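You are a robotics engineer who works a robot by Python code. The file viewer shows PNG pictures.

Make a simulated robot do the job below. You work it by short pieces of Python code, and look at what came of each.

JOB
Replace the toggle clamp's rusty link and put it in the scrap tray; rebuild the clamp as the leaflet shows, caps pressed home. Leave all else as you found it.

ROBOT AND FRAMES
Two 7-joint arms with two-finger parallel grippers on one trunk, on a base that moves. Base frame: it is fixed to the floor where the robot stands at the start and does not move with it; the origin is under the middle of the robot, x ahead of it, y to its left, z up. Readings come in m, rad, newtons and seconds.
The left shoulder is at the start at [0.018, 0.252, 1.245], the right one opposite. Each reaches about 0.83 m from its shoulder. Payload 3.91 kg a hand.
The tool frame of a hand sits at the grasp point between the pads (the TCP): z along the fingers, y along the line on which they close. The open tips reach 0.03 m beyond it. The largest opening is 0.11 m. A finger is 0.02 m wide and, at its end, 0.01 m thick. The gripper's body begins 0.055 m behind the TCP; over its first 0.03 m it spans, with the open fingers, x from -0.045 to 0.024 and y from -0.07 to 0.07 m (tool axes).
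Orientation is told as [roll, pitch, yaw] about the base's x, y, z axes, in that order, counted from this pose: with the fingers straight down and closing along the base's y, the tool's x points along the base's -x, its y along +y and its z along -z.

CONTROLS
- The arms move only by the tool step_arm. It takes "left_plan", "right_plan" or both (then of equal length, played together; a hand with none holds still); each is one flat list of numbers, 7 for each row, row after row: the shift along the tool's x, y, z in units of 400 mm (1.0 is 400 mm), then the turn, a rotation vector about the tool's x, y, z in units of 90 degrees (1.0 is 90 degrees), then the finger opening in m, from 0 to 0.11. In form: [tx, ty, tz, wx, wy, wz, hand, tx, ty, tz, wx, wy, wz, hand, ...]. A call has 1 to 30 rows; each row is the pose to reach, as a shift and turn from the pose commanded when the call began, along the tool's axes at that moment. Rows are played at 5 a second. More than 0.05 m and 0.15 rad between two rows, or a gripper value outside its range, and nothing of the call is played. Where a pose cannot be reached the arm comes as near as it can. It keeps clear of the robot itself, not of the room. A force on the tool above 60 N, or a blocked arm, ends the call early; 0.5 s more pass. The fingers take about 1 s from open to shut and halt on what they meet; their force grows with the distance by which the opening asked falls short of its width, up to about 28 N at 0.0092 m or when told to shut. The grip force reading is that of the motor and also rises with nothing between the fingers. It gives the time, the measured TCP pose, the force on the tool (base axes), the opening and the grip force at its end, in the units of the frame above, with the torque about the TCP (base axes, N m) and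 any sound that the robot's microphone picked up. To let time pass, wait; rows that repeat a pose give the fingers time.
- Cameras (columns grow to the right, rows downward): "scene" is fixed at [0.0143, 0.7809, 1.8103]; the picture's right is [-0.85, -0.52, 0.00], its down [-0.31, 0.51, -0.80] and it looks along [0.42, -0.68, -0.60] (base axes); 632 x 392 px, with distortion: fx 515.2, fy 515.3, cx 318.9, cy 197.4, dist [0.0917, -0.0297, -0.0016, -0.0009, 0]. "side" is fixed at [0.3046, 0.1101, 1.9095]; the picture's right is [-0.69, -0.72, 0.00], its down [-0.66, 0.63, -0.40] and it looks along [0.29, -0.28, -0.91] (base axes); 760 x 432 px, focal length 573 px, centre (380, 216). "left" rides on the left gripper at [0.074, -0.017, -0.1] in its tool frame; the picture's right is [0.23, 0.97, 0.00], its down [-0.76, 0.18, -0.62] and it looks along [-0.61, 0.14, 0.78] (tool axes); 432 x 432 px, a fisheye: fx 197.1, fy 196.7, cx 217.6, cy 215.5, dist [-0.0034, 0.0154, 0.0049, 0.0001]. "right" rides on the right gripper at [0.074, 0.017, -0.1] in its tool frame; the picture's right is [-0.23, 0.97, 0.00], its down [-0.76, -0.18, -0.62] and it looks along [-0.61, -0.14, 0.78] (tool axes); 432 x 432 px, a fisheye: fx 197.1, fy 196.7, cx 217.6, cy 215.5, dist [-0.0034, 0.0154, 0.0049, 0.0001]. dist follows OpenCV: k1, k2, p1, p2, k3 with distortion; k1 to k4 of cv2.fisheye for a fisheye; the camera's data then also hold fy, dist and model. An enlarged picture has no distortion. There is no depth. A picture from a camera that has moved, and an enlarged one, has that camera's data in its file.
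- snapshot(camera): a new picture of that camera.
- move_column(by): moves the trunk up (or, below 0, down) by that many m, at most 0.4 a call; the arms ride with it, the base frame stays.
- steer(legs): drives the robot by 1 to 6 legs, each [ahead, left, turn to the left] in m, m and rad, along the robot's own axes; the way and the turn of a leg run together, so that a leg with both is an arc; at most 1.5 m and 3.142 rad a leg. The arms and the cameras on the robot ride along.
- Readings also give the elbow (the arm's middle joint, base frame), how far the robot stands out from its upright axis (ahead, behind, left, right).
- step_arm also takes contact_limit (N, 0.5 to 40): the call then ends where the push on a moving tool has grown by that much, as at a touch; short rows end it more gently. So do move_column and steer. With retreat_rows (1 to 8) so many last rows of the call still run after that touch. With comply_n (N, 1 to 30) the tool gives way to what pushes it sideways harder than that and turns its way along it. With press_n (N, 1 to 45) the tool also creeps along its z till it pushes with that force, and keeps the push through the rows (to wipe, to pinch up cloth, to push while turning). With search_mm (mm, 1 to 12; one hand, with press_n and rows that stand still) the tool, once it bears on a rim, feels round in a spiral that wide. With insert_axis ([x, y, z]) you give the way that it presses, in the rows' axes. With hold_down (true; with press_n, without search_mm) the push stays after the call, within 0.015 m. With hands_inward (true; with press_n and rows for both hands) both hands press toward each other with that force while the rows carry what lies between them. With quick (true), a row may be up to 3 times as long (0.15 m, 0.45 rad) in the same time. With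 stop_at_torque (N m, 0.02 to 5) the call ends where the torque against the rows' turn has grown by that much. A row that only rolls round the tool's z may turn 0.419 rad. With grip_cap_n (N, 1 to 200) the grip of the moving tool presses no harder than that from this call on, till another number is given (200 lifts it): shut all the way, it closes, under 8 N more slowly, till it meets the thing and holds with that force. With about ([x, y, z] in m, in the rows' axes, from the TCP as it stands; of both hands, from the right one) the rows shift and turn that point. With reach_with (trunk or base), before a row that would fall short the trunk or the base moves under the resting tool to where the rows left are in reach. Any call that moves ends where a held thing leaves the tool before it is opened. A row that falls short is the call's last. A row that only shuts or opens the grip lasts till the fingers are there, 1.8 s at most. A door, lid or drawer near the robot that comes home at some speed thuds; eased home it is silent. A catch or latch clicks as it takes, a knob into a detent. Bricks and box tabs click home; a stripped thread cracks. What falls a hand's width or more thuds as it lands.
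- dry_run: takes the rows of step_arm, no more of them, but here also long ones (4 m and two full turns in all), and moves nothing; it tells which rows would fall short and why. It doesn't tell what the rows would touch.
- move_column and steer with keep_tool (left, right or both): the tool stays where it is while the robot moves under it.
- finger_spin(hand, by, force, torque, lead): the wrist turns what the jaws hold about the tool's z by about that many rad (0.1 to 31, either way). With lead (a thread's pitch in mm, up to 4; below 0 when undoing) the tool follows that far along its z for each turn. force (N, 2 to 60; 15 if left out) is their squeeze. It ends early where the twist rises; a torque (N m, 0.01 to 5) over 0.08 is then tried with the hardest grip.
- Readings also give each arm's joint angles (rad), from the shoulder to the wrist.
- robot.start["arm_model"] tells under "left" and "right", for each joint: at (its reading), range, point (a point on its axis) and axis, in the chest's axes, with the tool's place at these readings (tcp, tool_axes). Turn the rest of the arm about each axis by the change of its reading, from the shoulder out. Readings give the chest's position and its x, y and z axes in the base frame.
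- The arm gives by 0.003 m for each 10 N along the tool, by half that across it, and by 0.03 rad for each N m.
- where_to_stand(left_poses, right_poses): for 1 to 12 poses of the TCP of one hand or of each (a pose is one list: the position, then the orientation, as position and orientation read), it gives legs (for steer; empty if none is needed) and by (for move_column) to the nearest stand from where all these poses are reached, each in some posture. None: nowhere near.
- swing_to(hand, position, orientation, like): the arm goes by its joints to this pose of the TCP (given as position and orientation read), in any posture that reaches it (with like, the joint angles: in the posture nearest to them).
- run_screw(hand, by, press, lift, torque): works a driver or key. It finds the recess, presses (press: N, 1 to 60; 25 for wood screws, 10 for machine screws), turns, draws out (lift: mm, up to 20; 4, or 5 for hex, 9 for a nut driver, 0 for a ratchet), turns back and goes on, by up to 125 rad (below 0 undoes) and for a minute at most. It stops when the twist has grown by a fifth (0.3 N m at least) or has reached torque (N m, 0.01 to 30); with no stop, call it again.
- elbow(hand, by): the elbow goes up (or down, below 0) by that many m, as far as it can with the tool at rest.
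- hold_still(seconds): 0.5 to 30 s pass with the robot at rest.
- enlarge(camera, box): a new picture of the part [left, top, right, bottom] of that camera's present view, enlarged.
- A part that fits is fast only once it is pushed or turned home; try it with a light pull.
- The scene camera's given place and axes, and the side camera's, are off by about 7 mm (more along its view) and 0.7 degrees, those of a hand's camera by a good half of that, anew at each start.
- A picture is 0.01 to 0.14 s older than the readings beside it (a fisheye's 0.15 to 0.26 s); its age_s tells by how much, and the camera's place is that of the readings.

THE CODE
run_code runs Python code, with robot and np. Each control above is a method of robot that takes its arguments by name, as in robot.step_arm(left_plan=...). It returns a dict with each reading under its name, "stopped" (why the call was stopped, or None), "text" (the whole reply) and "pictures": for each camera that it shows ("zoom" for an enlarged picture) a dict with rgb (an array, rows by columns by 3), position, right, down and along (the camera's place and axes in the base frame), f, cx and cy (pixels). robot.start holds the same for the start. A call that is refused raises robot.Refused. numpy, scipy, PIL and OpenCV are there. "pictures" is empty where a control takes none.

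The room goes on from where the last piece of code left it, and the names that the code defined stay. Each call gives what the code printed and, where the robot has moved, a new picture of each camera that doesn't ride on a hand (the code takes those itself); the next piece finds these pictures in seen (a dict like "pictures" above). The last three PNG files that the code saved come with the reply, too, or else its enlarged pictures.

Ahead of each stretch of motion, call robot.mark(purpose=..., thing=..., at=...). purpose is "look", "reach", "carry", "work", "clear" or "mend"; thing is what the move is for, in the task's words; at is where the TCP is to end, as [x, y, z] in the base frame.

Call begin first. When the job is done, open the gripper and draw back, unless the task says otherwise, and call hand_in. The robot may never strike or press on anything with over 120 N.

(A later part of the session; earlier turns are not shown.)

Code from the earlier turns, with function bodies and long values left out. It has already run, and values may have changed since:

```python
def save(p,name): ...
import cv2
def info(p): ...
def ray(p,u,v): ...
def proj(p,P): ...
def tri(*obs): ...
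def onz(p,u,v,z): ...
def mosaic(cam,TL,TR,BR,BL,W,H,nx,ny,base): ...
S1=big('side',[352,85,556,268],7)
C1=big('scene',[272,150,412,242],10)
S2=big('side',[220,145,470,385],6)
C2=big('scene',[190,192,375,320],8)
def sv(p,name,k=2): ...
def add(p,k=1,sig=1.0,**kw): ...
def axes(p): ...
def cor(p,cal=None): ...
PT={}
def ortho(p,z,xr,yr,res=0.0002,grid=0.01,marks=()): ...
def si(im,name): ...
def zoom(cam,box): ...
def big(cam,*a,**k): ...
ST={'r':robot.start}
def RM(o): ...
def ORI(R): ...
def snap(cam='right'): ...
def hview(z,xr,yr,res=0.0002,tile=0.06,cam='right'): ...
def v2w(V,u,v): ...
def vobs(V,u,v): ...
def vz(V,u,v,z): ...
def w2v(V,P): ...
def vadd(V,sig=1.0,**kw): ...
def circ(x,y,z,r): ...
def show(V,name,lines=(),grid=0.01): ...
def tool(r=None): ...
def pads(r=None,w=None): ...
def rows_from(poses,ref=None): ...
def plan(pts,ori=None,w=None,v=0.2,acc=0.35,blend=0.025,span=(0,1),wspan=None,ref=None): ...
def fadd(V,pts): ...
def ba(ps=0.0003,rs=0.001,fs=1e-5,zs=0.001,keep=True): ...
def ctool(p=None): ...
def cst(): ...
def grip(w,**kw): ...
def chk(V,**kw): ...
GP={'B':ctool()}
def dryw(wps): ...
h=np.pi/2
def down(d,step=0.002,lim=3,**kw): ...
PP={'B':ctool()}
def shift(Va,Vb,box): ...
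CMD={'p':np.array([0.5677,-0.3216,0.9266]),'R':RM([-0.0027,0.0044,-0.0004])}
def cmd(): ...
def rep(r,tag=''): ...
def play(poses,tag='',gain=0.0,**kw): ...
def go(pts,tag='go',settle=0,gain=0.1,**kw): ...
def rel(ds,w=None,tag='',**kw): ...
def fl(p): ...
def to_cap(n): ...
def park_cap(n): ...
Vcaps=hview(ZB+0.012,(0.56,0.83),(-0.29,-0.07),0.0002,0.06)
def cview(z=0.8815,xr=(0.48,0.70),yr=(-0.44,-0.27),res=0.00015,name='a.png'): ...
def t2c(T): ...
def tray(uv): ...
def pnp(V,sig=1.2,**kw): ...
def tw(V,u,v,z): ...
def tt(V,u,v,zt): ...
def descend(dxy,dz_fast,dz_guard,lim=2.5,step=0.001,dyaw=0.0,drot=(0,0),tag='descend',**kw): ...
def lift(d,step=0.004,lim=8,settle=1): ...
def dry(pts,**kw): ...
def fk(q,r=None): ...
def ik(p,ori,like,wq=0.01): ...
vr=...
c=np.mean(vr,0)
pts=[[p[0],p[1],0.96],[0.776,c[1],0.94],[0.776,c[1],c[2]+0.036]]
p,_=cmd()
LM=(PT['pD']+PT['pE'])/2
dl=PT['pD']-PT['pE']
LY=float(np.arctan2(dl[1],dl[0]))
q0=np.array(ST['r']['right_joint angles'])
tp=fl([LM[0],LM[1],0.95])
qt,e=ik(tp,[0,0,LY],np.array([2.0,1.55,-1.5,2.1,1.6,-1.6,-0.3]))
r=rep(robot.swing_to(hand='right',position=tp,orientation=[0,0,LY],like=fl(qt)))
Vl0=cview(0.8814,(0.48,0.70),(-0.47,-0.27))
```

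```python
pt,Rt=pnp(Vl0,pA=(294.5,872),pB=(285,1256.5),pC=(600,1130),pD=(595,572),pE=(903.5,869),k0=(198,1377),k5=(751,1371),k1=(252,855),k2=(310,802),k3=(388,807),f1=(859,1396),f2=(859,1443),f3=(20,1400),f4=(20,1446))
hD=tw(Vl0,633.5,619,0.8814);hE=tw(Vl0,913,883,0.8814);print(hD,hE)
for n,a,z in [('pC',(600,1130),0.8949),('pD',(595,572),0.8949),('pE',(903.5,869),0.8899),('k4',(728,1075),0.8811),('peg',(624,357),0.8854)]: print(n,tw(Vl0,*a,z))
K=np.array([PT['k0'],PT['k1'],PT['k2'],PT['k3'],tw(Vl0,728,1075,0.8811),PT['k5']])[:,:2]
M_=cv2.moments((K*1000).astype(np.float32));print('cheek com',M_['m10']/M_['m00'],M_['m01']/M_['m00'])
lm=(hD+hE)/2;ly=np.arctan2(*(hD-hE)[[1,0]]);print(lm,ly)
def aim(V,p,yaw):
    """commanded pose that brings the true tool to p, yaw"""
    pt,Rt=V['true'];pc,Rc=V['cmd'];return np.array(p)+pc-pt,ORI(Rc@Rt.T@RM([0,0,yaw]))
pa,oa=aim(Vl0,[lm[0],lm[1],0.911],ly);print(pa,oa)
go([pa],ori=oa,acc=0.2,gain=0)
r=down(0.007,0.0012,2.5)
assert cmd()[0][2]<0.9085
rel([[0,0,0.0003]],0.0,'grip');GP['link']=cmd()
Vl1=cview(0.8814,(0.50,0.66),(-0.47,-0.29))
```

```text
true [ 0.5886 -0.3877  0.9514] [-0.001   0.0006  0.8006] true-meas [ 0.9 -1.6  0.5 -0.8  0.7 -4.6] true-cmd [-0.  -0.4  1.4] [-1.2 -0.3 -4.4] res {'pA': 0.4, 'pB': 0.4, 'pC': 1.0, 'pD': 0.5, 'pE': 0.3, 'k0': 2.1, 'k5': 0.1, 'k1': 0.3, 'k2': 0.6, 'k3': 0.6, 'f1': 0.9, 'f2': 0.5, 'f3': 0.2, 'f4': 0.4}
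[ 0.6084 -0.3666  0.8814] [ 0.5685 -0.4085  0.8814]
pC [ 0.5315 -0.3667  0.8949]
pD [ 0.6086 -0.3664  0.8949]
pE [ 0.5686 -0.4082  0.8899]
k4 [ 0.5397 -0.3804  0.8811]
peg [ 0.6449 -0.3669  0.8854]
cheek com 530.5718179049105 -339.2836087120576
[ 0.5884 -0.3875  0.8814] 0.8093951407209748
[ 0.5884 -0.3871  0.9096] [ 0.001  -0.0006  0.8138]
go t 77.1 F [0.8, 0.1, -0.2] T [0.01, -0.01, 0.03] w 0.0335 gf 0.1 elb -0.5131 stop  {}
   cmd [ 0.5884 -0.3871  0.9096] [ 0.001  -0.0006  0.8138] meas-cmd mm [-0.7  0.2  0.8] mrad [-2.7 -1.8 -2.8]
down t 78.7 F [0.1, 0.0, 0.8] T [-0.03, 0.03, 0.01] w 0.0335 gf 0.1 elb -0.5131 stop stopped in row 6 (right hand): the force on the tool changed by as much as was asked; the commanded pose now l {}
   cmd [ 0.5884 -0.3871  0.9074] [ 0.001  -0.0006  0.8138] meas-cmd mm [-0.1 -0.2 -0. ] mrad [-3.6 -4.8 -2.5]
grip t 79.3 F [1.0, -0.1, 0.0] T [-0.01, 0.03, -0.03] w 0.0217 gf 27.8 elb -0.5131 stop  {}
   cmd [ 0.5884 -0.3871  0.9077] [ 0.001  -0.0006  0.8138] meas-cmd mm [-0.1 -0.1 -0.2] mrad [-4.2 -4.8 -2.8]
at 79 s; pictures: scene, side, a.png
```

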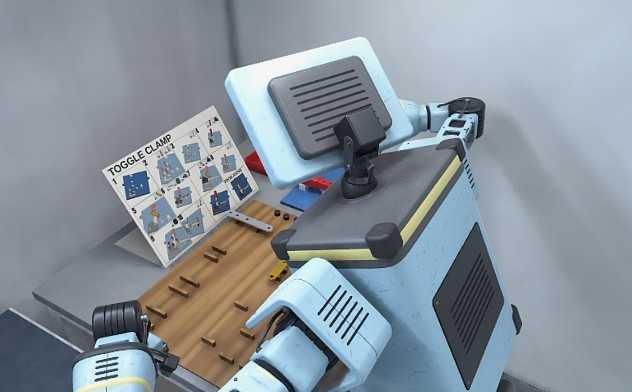

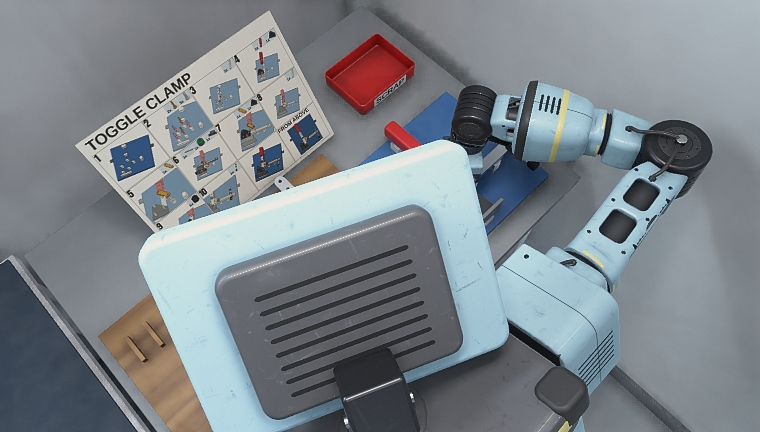

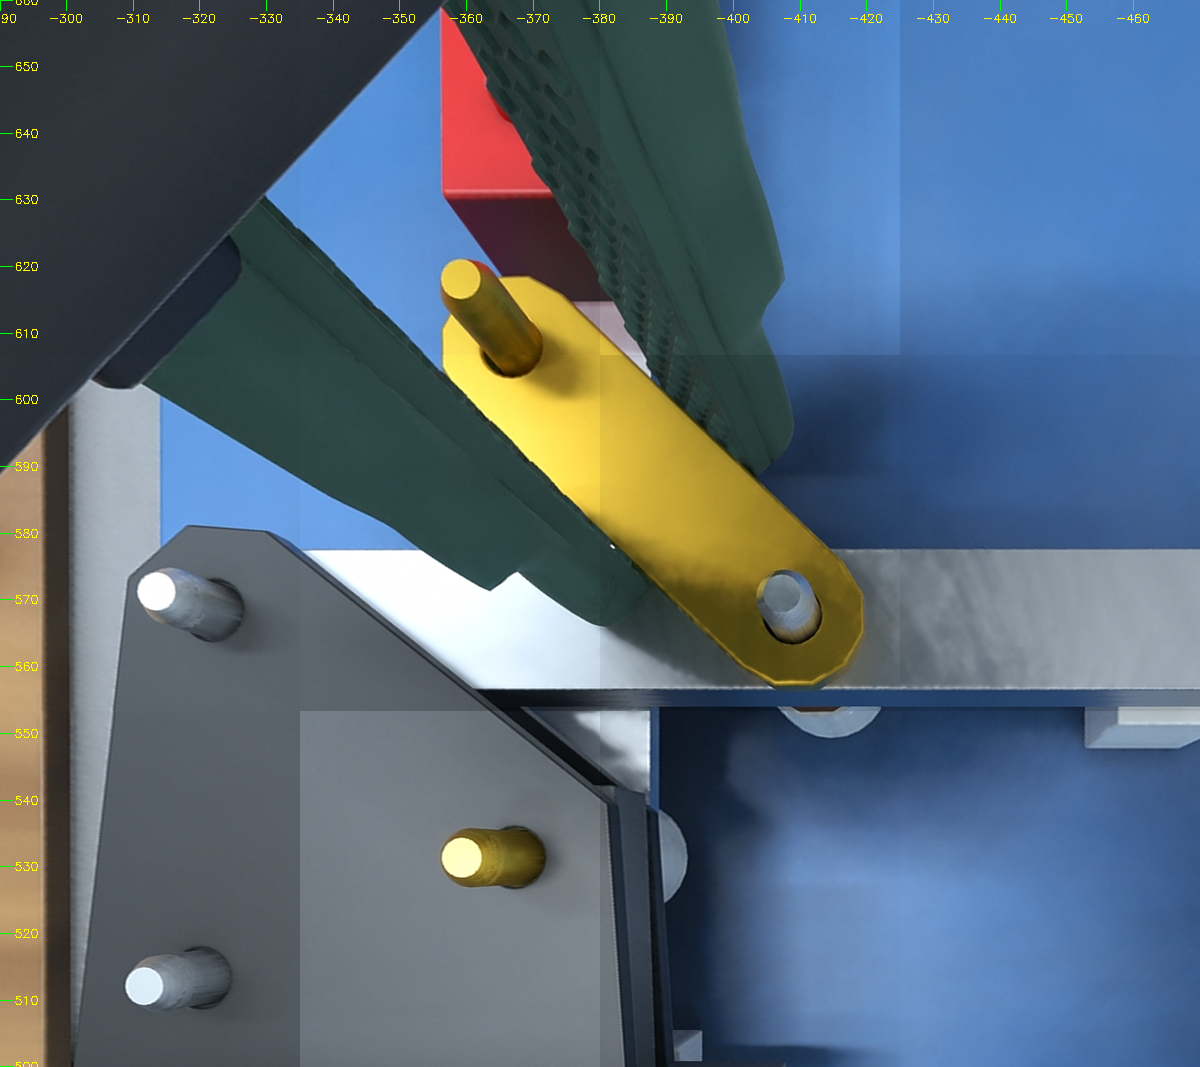

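```python
PT['k4']=np.array([0.5397,-0.3804,0.8811])
pt,Rt=pnp(Vl1,pA=(156,591),pB=(144,986),pC=(461.5,858),pD=(460.5,279),pE=(781,592),k1=(127,581),k2=(187,525),k3=(268,531),k4=(606,804))
robot.mark(purpose='carry',thing='upper link',at=[0.5933,-0.1267,0.8725])
r=lift(0.022,0.0045,settle=0);assert r['stopped'] is None
p,_=cmd()
pts=[[p[0],p[1],0.965],[0.5933,-0.1267,0.945],[0.5933,-0.1267,0.877]]
Vl2=cview(0.9034,(0.50,0.66),(-0.47,-0.29),name='b.png')
if abs(r['right_force'][2])<2 and dry(pts,ori=[0,0,h],span=(0.08,0.85)):
    r=go(pts,ori=[0,0,h],span=(0.08,0.85));assert r['stopped'] is None
    r=down(0.009,0.0015);PP['link']=cmd();print(r['right_joint angles'])
    Vl3=cview(0.847,(0.52,0.72),(-0.25,-0.05))
```

```text
true [ 0.5884 -0.3869  0.9072] [-0.0053  0.0002  0.8115] true-meas [ 0.2  0.6 -0.4 -0.8  0.8  0.6] true-cmd [-0.1  0.2 -0.5] [-5.  -4.  -2.2] res {'pA': 1.0, 'pB': 0.6, 'pC': 0.8, 'pD': 0.9, 'pE': 0.2, 'k1': 1.7, 'k2': 1.2, 'k3': 1.6, 'k4': 0.6}
lift t 80.7 F [-1.1, 0.3, -0.6] T [-0.01, -0.01, -0.01] w 0.0217 gf 27.7 elb -0.5122 stop  {}
   cmd [ 0.5884 -0.3871  0.9297] [ 0.001  -0.0006  0.8138] meas-cmd mm [-0.2  0.7 -1.2] mrad [-2.2 -3.5 -1.2]
13 every row is in reach
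go t 83.7 F [-0.1, 1.0, -1.4] T [0.01, -0.01, 0.01] w 0.0217 gf 28.2 elb -0.4225 stop  {}
   cmd [ 0.5933 -0.1267  0.877 ] [0.     0.     1.5708] meas-cmd mm [-0.4 -0.1 -1.7] mrad [ 1.9  2.4 -0.1]
down t 85.1 F [-0.6, -0.1, 0.0] T [-0.02, -0.01, 0.01] w 0.0217 gf 28.0 elb -0.4198 stop stopped in row 5 (right hand): the force on the tool changed by as much as was asked; the commanded pose now l {}
   cmd [ 0.5933 -0.1267  0.8728] [ 0.0002 -0.0002  1.5708] meas-cmd mm [-0.8  0.2  0. ] mrad [ 1.8  1.8 -0.5]
[1.599, 0.899, -1.332, 2.304, 1.297, -1.665, -0.215]
at 85 s; pictures: scene, side, b.png, a.png
```

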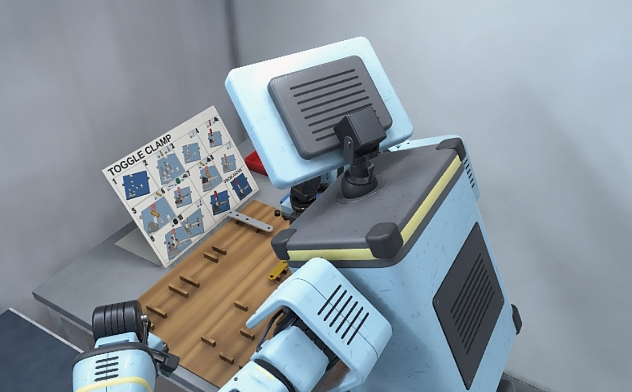

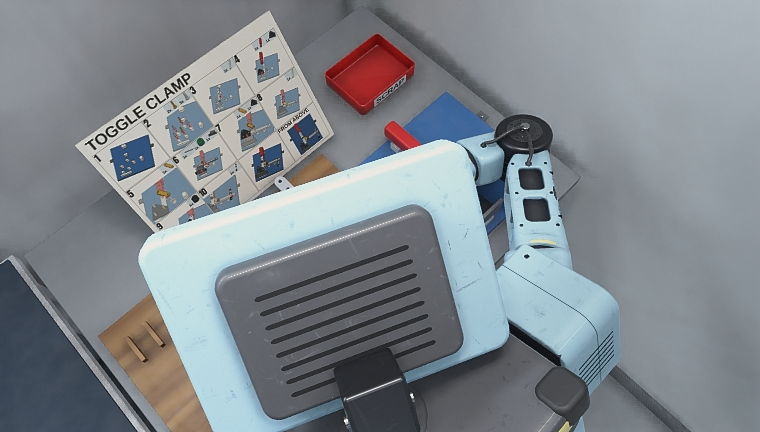

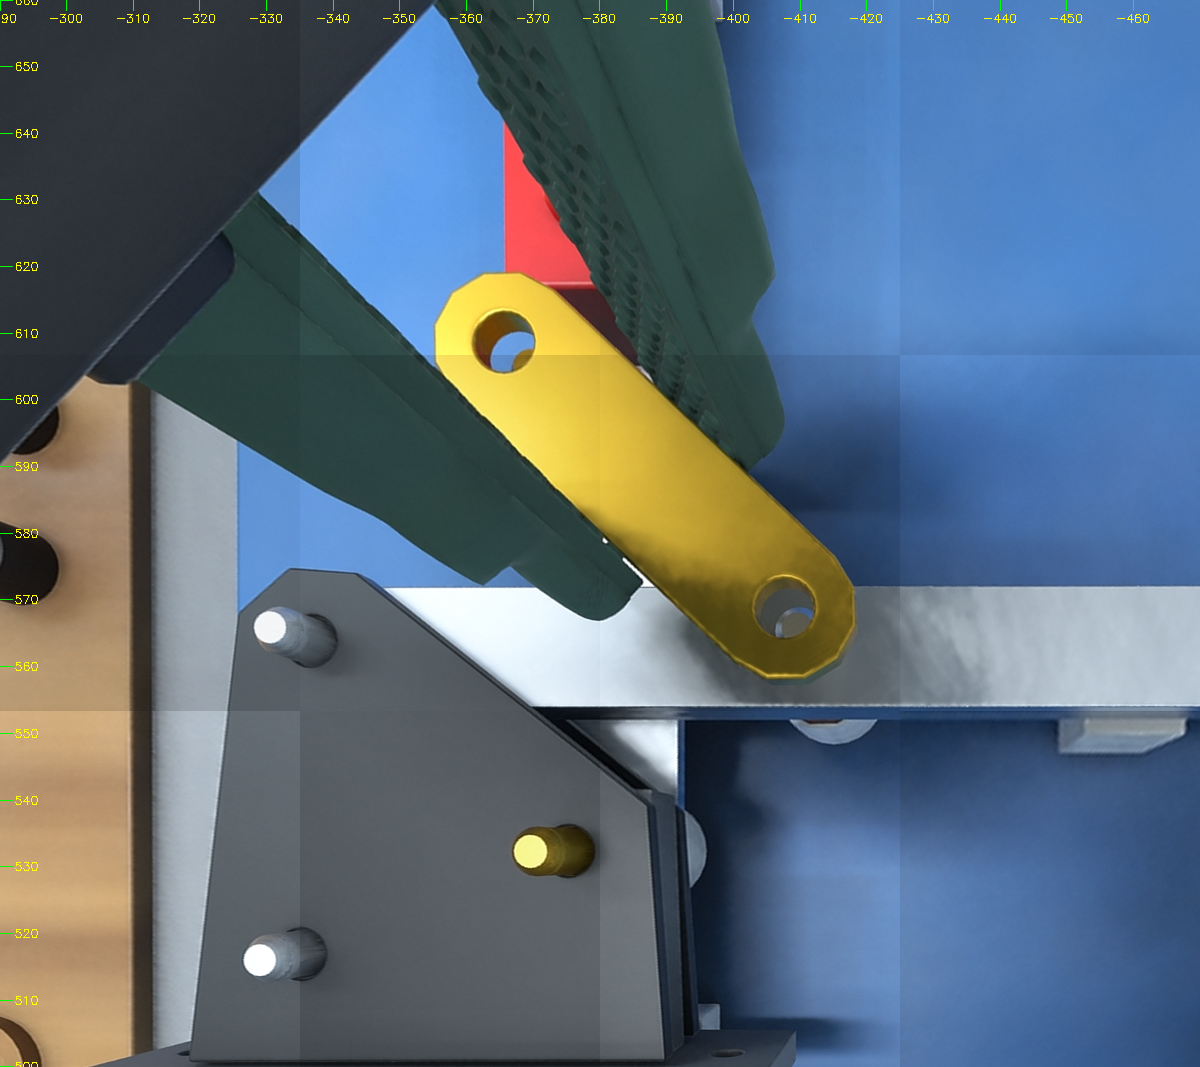

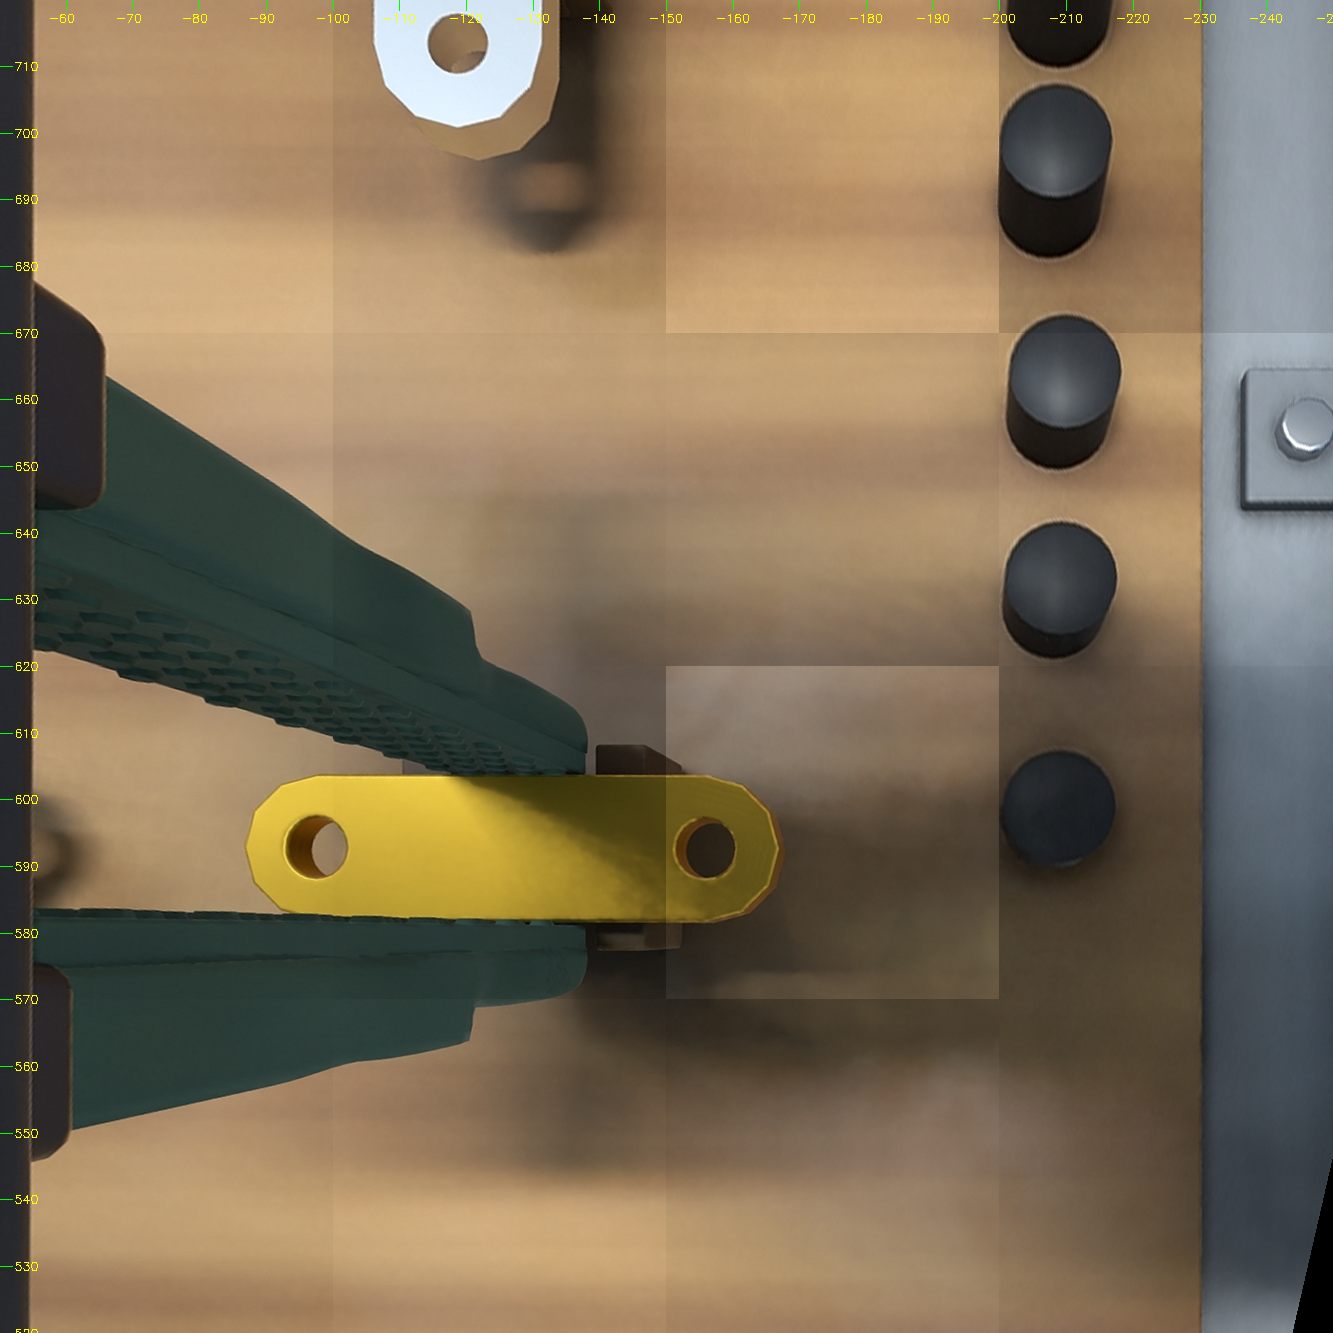

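```python
p,_=cmd()
robot.mark(purpose='clear',thing='upper link',at=fl([p[0],p[1],0.95]))
grip(0.034)
Vl4=cview(0.847,(0.52,0.72),(-0.25,-0.05),name=None)
robot.mark(purpose='reach',thing='upper side plate',at=[0.5395,-0.3428,0.9073])
pts=[[p[0],p[1],0.96],[0.5395,-0.3428,0.965],[0.5395,-0.3428,0.917]]
kw=dict(ori=[0,0,-0.019],w=0.090,span=(0.05,0.88))
if dry(pts,**kw):
    r=go(pts,settle=1,**kw);print(r['right_joint angles'])
    Vk0=cview(0.8811,(0.47,0.64),(-0.44,-0.26))
```

```text
grip t 85.7 F [1.0, -0.9, -1.0] T [-0.03, -0.02, -0.04] w 0.0337 gf 0.1 elb -0.4198 stop  {'right_mean force': [-0.24, 0.05, 0.15]}
   cmd [ 0.5933 -0.1267  0.8728] [ 0.0002 -0.0002  1.5708] meas-cmd mm [-0.8  0.3  0. ] mrad [ 1.9  1.8 -0.5]
21 every row is in reach
go t 90.2 F [0.2, -0.4, 0.8] T [0.02, -0.01, 0.0] w 0.0896 gf 0.0 elb -0.509 stop  {}
   cmd [ 0.5395 -0.3428  0.917 ] [ 0.     0.    -0.019] meas-cmd mm [0.2 0.3 0.6] mrad [ 1.2 -1.1  3.1]
[1.487, 1.695, -1.155, 2.361, 1.52, -1.426, 0.698]
at 90 s; pictures: scene, side, a.png
```

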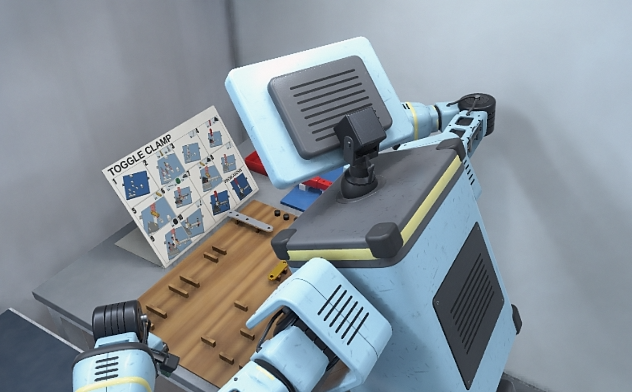

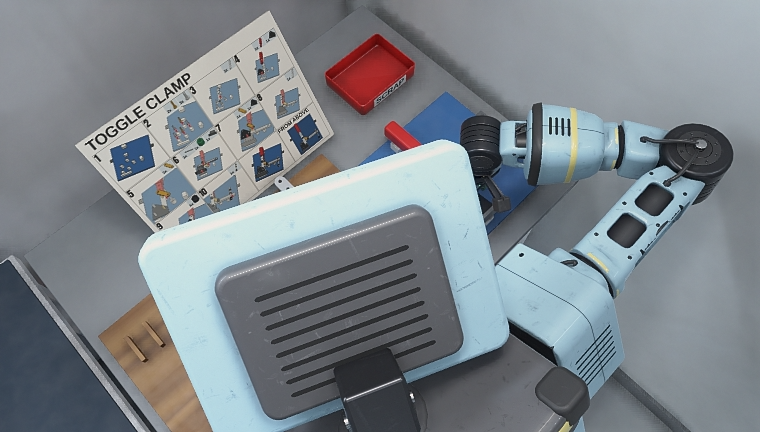

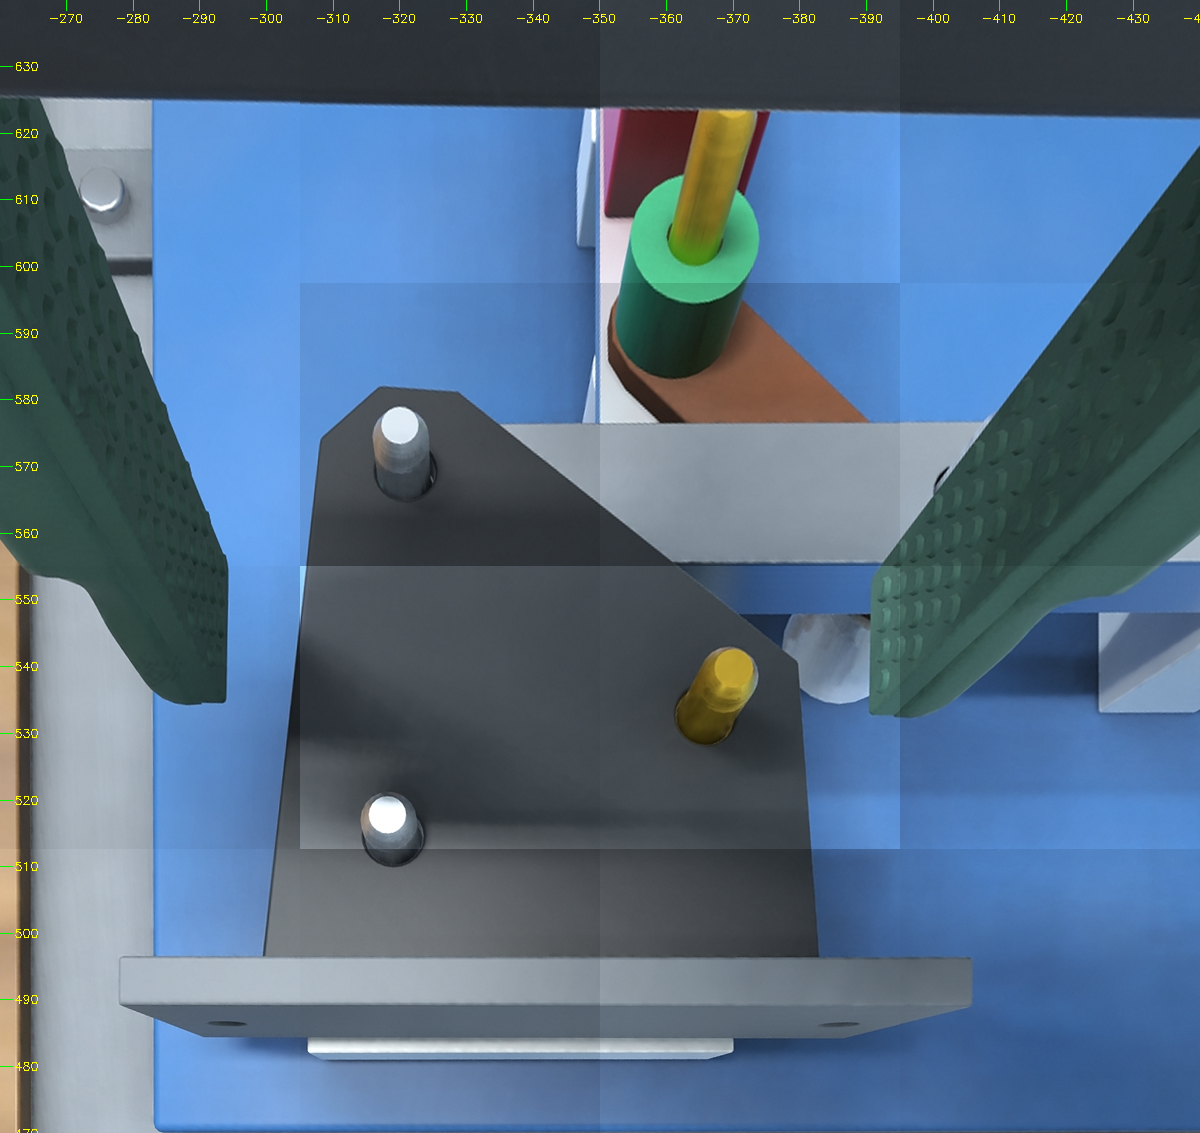

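```python
pt,Rt=pnp(Vk0,bL=(101,188),pA=(399.5,425),pB=(387,814.5),pC=(734,669),k1=(321,439),k2=(381,386),k3=(458,392),k4=(798,663),f1=(972,958),f2=(972,1006),f3=(119,957),f4=(119,1004),fh1=(839,1024),fh2=(227,1023),pNL=(154,1131))
print('spacer',tw(Vk0,695,238,0.8764),np.linalg.norm(tw(Vk0,631,238,0.8764)-tw(Vk0,759,238,0.8764)))
pa,oa=aim(Vk0,[0.5395,-0.3428,0.9074],-0.019);print(pa,oa)
go([pa],ori=oa,acc=0.15,gain=0)
grip(0.06);GP['cheek']=cmd()
Vk1=cview(0.8811,(0.47,0.64),(-0.44,-0.26))
```

```text
true [ 0.5387 -0.3423  0.9184] [-0.0008 -0.0022 -0.0162] true-meas [-1.3 -0.6  0.4 -2.  -1.1 -0.3] true-cmd [-0.8  0.5  1.4] [-0.9 -2.1  2.4] res {'bL': 1.4, 'pA': 0.3, 'pB': 1.8, 'pC': 1.0, 'k1': 0.5, 'k2': 0.3, 'k3': 0.7, 'k4': 1.5, 'f1': 0.7, 'f2': 0.4, 'f3': 1.1, 'f4': 1.0, 'fh1': 0.6, 'fh2': 2.1, 'pNL': 1.9}
spacer [ 0.6083 -0.3664  0.8764] 0.019964954270328884
[ 0.5403 -0.3433  0.906 ] [ 0.0009  0.0021 -0.0214]
go t 91.3 F [-0.4, -0.1, 0.5] T [-0.01, 0.02, 0.03] w 0.0896 gf 0.0 elb -0.5118 stop  {}
   cmd [ 0.5403 -0.3433  0.906 ] [ 0.0009  0.0021 -0.0214] meas-cmd mm [-0.4 -1.6 -0.9] mrad [ 0.5 -2.2  6. ]
grip t 91.9 F [0.2, 2.9, 0.0] T [0.01, -0.01, 0.04] w 0.0768 gf 28.4 elb -0.5104 stop  {'right_mean force': [-0.65, 1.24, 0.0]}
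   cmd [ 0.5403 -0.3433  0.906 ] [ 0.0009  0.0021 -0.0214] meas-cmd mm [-0.1 -0.1 -0.2] mrad [ 1.9 -3.5 -2.2]
at 92 s; pictures: scene, side, a.png
```

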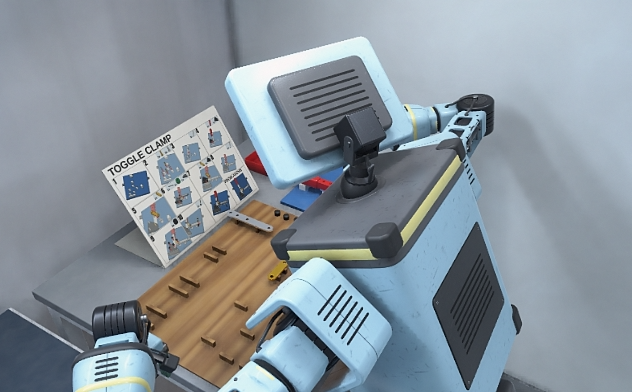

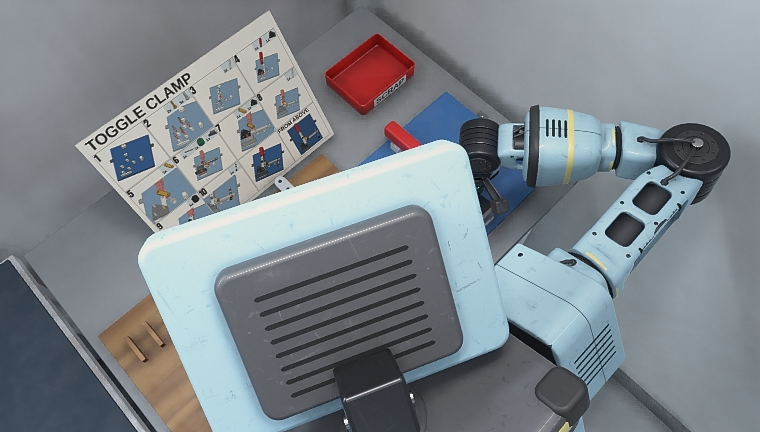

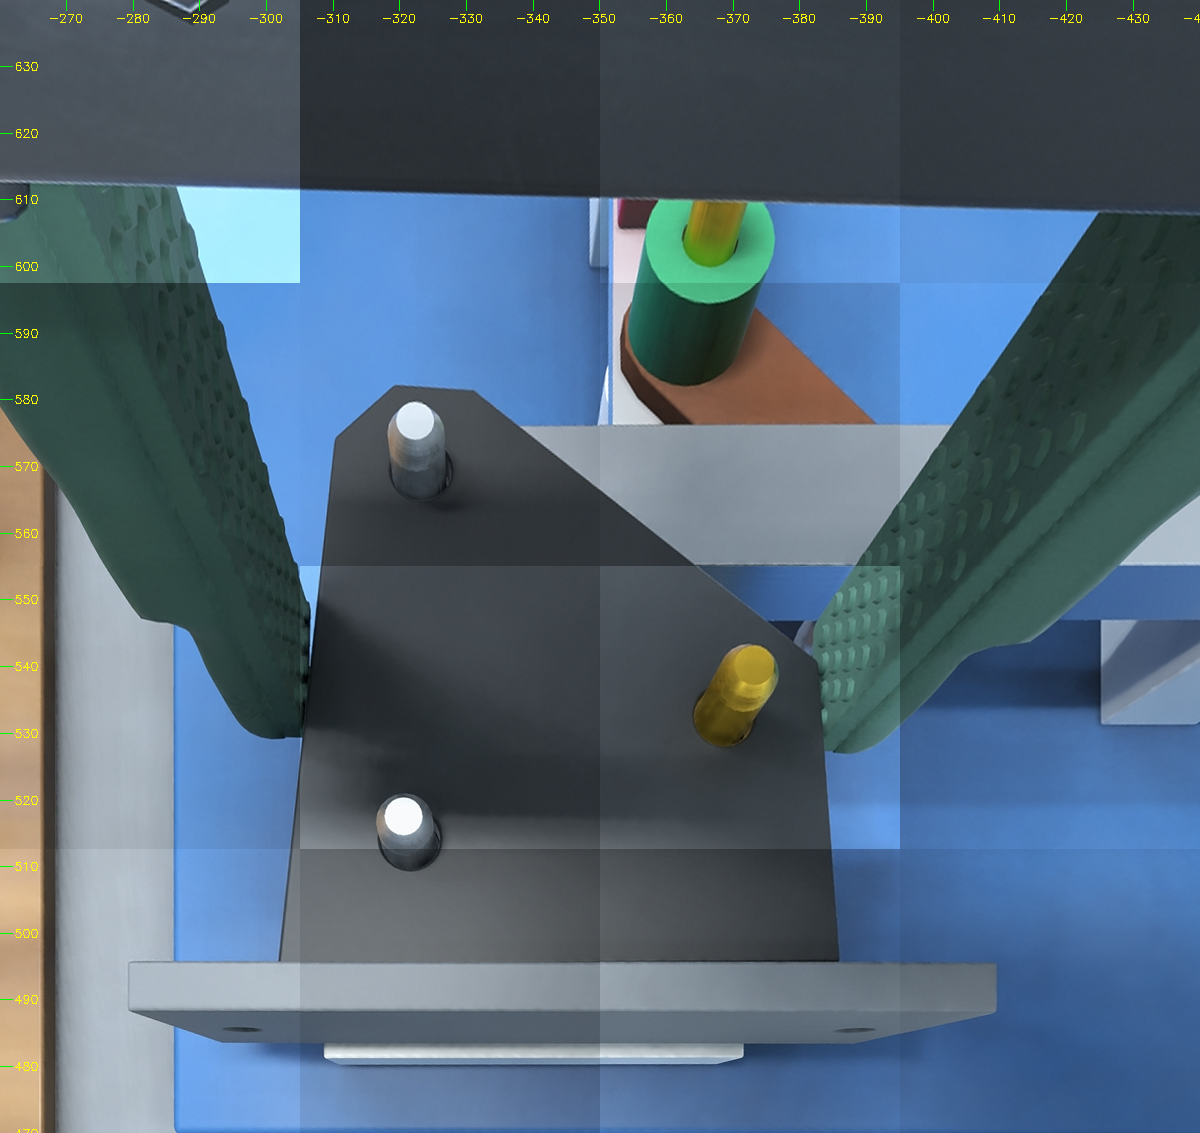

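```python
pt,Rt=pnp(Vk1,pA=(415,420),pB=(403.5,816),pC=(755,664),k1=(335,439),k2=(396,385),k3=(475,391),k4=(818,662),f1=(997,964),f2=(997,1012),f3=(128,962),f4=(128,1010),fh1=(855,1029.5),fh2=(242,1029))
print('white block',tw(Vk0,308,1038,0.85),tw(Vk1,324,1043,0.85),tw(Vk0,1099,712,0.832),tw(Vk1,1101,724,0.832))
# foot block edges in earlier views
print('foot block right top edge',tw(Vl1,616,790,0.8764),tw(Vl1,646,793,0.8624),tw(Vl1,628,1060,0.8764),tw(Vl1,636,1060,0.8764),tw(Vl1,667,1060,0.8624))
print('cheek right edge',tw(Vl1,606,804,0.8811),tw(Vl1,625,1060,0.8811))
si(cv2.resize(Vl1['rgb'][740:1067,560:720],None,fx=3,fy=3,interpolation=cv2.INTER_CUBIC),'a.png')
si(cv2.resize(C1['rgb'][460:700,660:940],None,fx=4,fy=4,interpolation=cv2.INTER_CUBIC),'b.png')
print(tri((cor(S1),675,924),(cor(C1),780,591)))
```

```text
true [ 0.5401 -0.3431  0.9051] [ 0.0037 -0.0014 -0.0229] true-meas [-0.3  1.7 -0.9  0.8 -0.1  0.8] true-cmd [-0.2  0.2 -0.9] [ 2.7 -3.6 -1.5] res {'pA': 0.7, 'pB': 1.2, 'pC': 0.9, 'k1': 1.1, 'k2': 0.1, 'k3': 0.2, 'k4': 1.3, 'f1': 0.5, 'f2': 0.8, 'f3': 0.7, 'f4': 0.3, 'fh1': 0.7, 'fh2': 1.3}
white block [ 0.4863 -0.3017  0.85  ] [ 0.4863 -0.3013  0.85  ] [ 0.5554 -0.4619  0.832 ] [ 0.5552 -0.4609  0.832 ]
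foot block right top edge [ 0.5421 -0.3801  0.8764] [ 0.5428 -0.3799  0.8624] [ 0.5001 -0.382   0.8764] [ 0.5001 -0.3832  0.8764] [ 0.4966 -0.3836  0.8624]
cheek right edge [ 0.5396 -0.3804  0.8811] [ 0.5012 -0.3832  0.8811]
(array([ 0.544 , -0.3081,  0.8619]), [0.00038891523716982955, 0.0003889152371697455])
at 92 s; pictures: a.png, b.png
```

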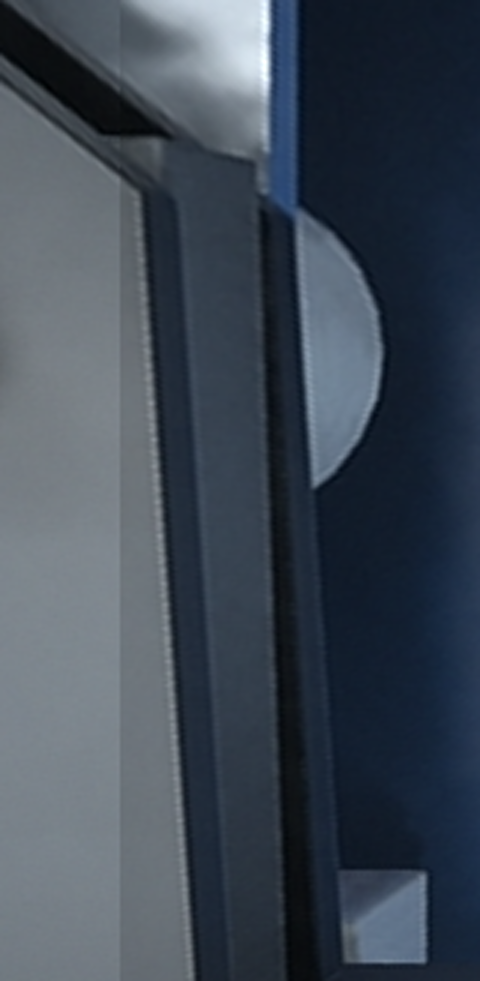

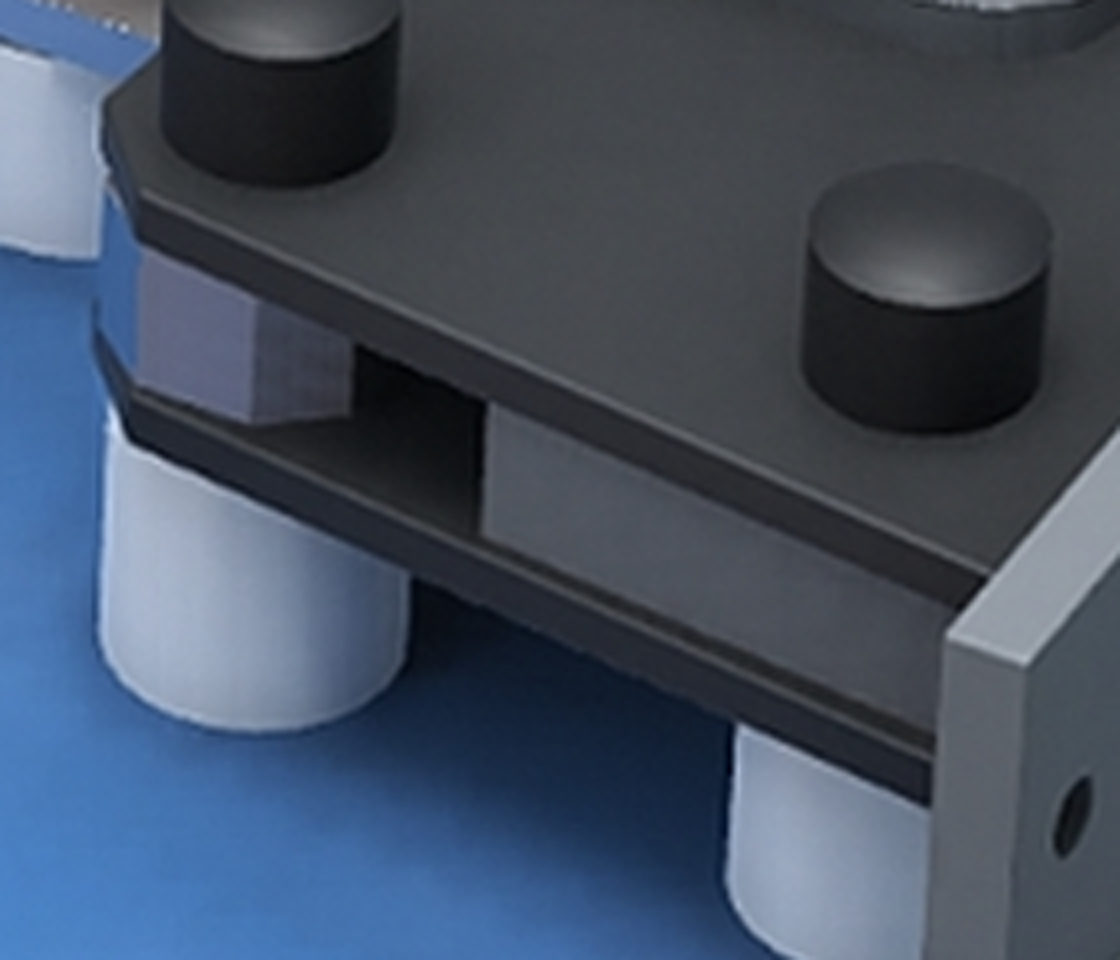

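```python
robot.mark(purpose='carry',thing='upper side plate',at=[0.791,0.022,0.871])
r=rel([[0,0.0007,0.002]]+[[0,0.0007,0.002+0.004*(i+1)] for i in range(5)],tag='lift',contact_limit=8)
Vk2=cview(0.9031,(0.47,0.64),(-0.44,-0.26))
```

```text
lift t 93.5 F [-0.2, -0.9, -2.4] T [-0.02, -0.02, 0.01] w 0.0769 gf 28.2 elb -0.5126 stop  {}
   cmd [ 0.5403 -0.3426  0.928 ] [ 0.0009  0.0021 -0.0214] meas-cmd mm [-0.4 -0.4  0.8] mrad [ 0.5 -3.9 -4.3]
at 94 s; pictures: scene, side, a.png
```

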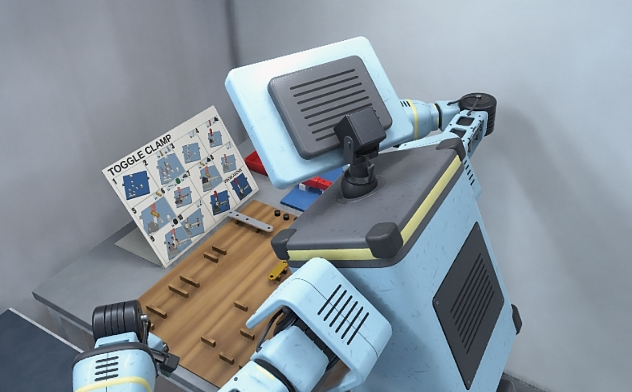

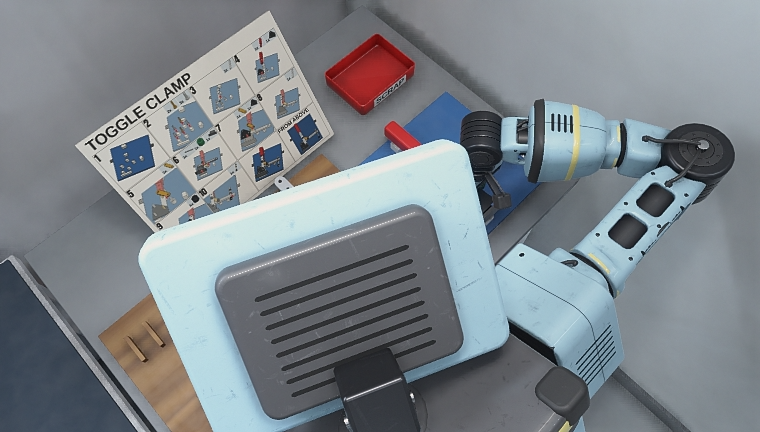

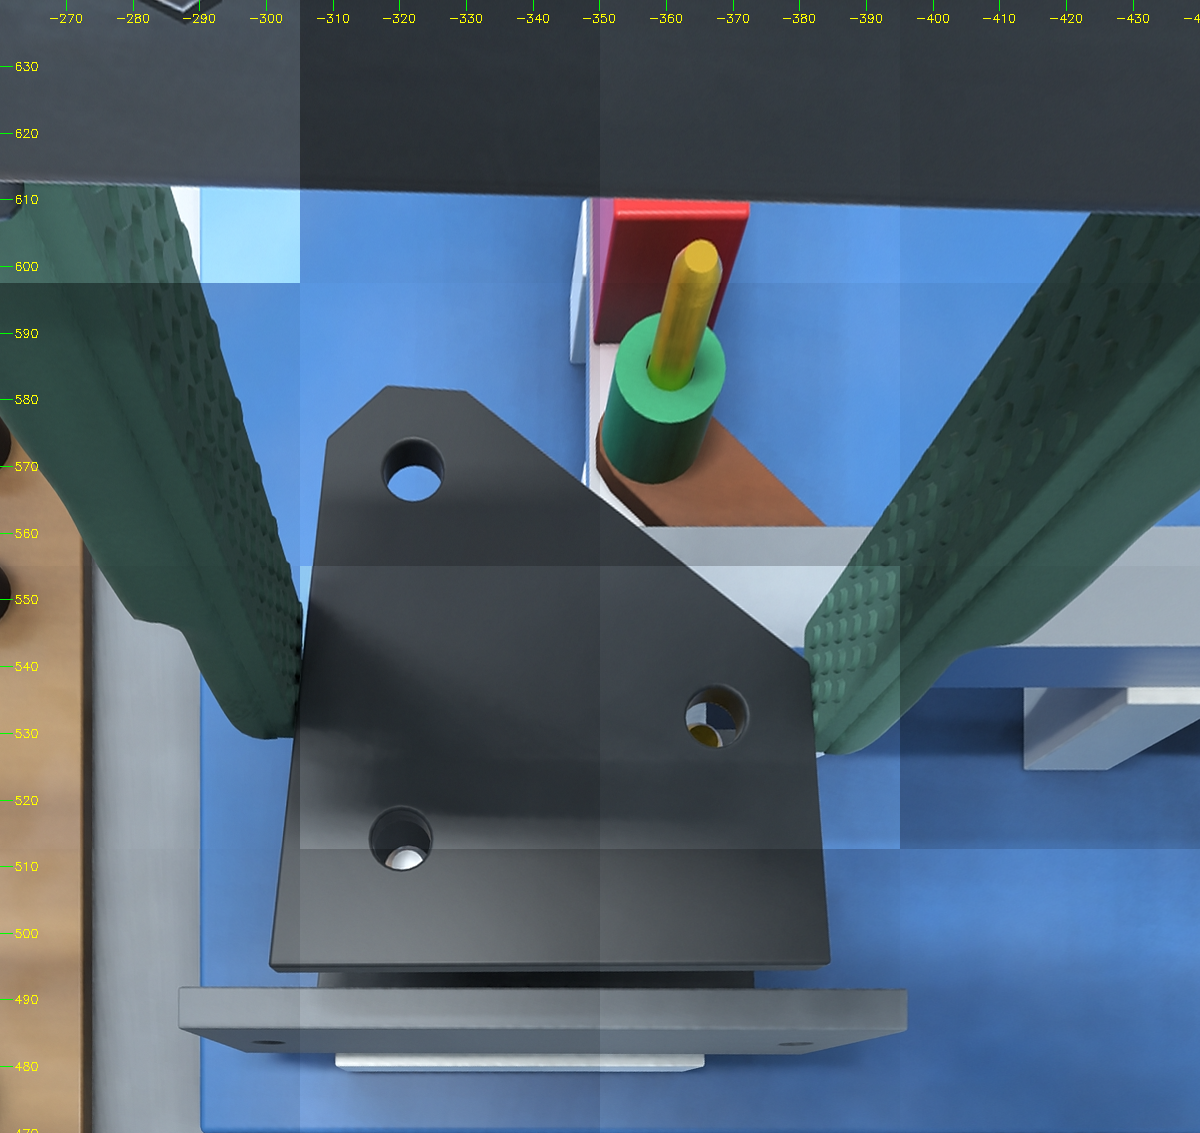

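```python
p,_=cmd()
pts=[[p[0],p[1],0.965],[0.791,0.022,0.925],[0.791,0.022,0.876]]
kw=dict(ori=[0,0,-0.02])
assert dry(pts,**kw)
r=go(pts,**kw);assert r['stopped'] is None
r=down(0.010,0.0015);PP['cheek']=cmd();print(r['right_joint angles']);assert r['stopped']
robot.mark(purpose='clear',thing='upper side plate',at=[0.791,0.022,0.93])
grip(0.090)
Vk3=cview(0.847,(0.70,0.86),(-0.07,0.11))
```

```text
18 every row is in reach
go t 97.4 F [-0.2, -0.5, -1.9] T [-0.01, -0.05, 0.01] w 0.0769 gf 28.3 elb -0.2263 stop  {}
   cmd [0.791 0.022 0.876] [ 0.    0.   -0.02] meas-cmd mm [ 1.9 -0.4 -0.2] mrad [-0.2 -4.   3. ]
down t 99.0 F [0.3, 0.2, -2.6] T [0.02, -0.04, -0.05] w 0.0769 gf 28.3 elb -0.2273 stop stopped in row 6 (right hand): the force on the tool changed by as much as was asked; the commanded pose now l {}
   cmd [0.7912 0.022  0.8719] [-0.     -0.0004 -0.0197] meas-cmd mm [ 0.2 -0.3  0. ] mrad [-0.2 -1.6  2.5]
[1.745, 0.232, -1.33, 1.311, 1.244, -1.653, 1.045]
grip t 99.6 F [-0.1, 0.7, -0.2] T [-0.01, 0.0, 0.0] w 0.0901 gf 0.0 elb -0.2279 stop  {'right_mean force': [-0.04, -0.33, -0.63]}
   cmd [0.7912 0.022  0.8719] [-0.     -0.0004 -0.0197] meas-cmd mm [ 0.3 -0.2  0.2] mrad [-0.  -2.1  2.5]
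at 100 s; pictures: scene, side, a.png
```

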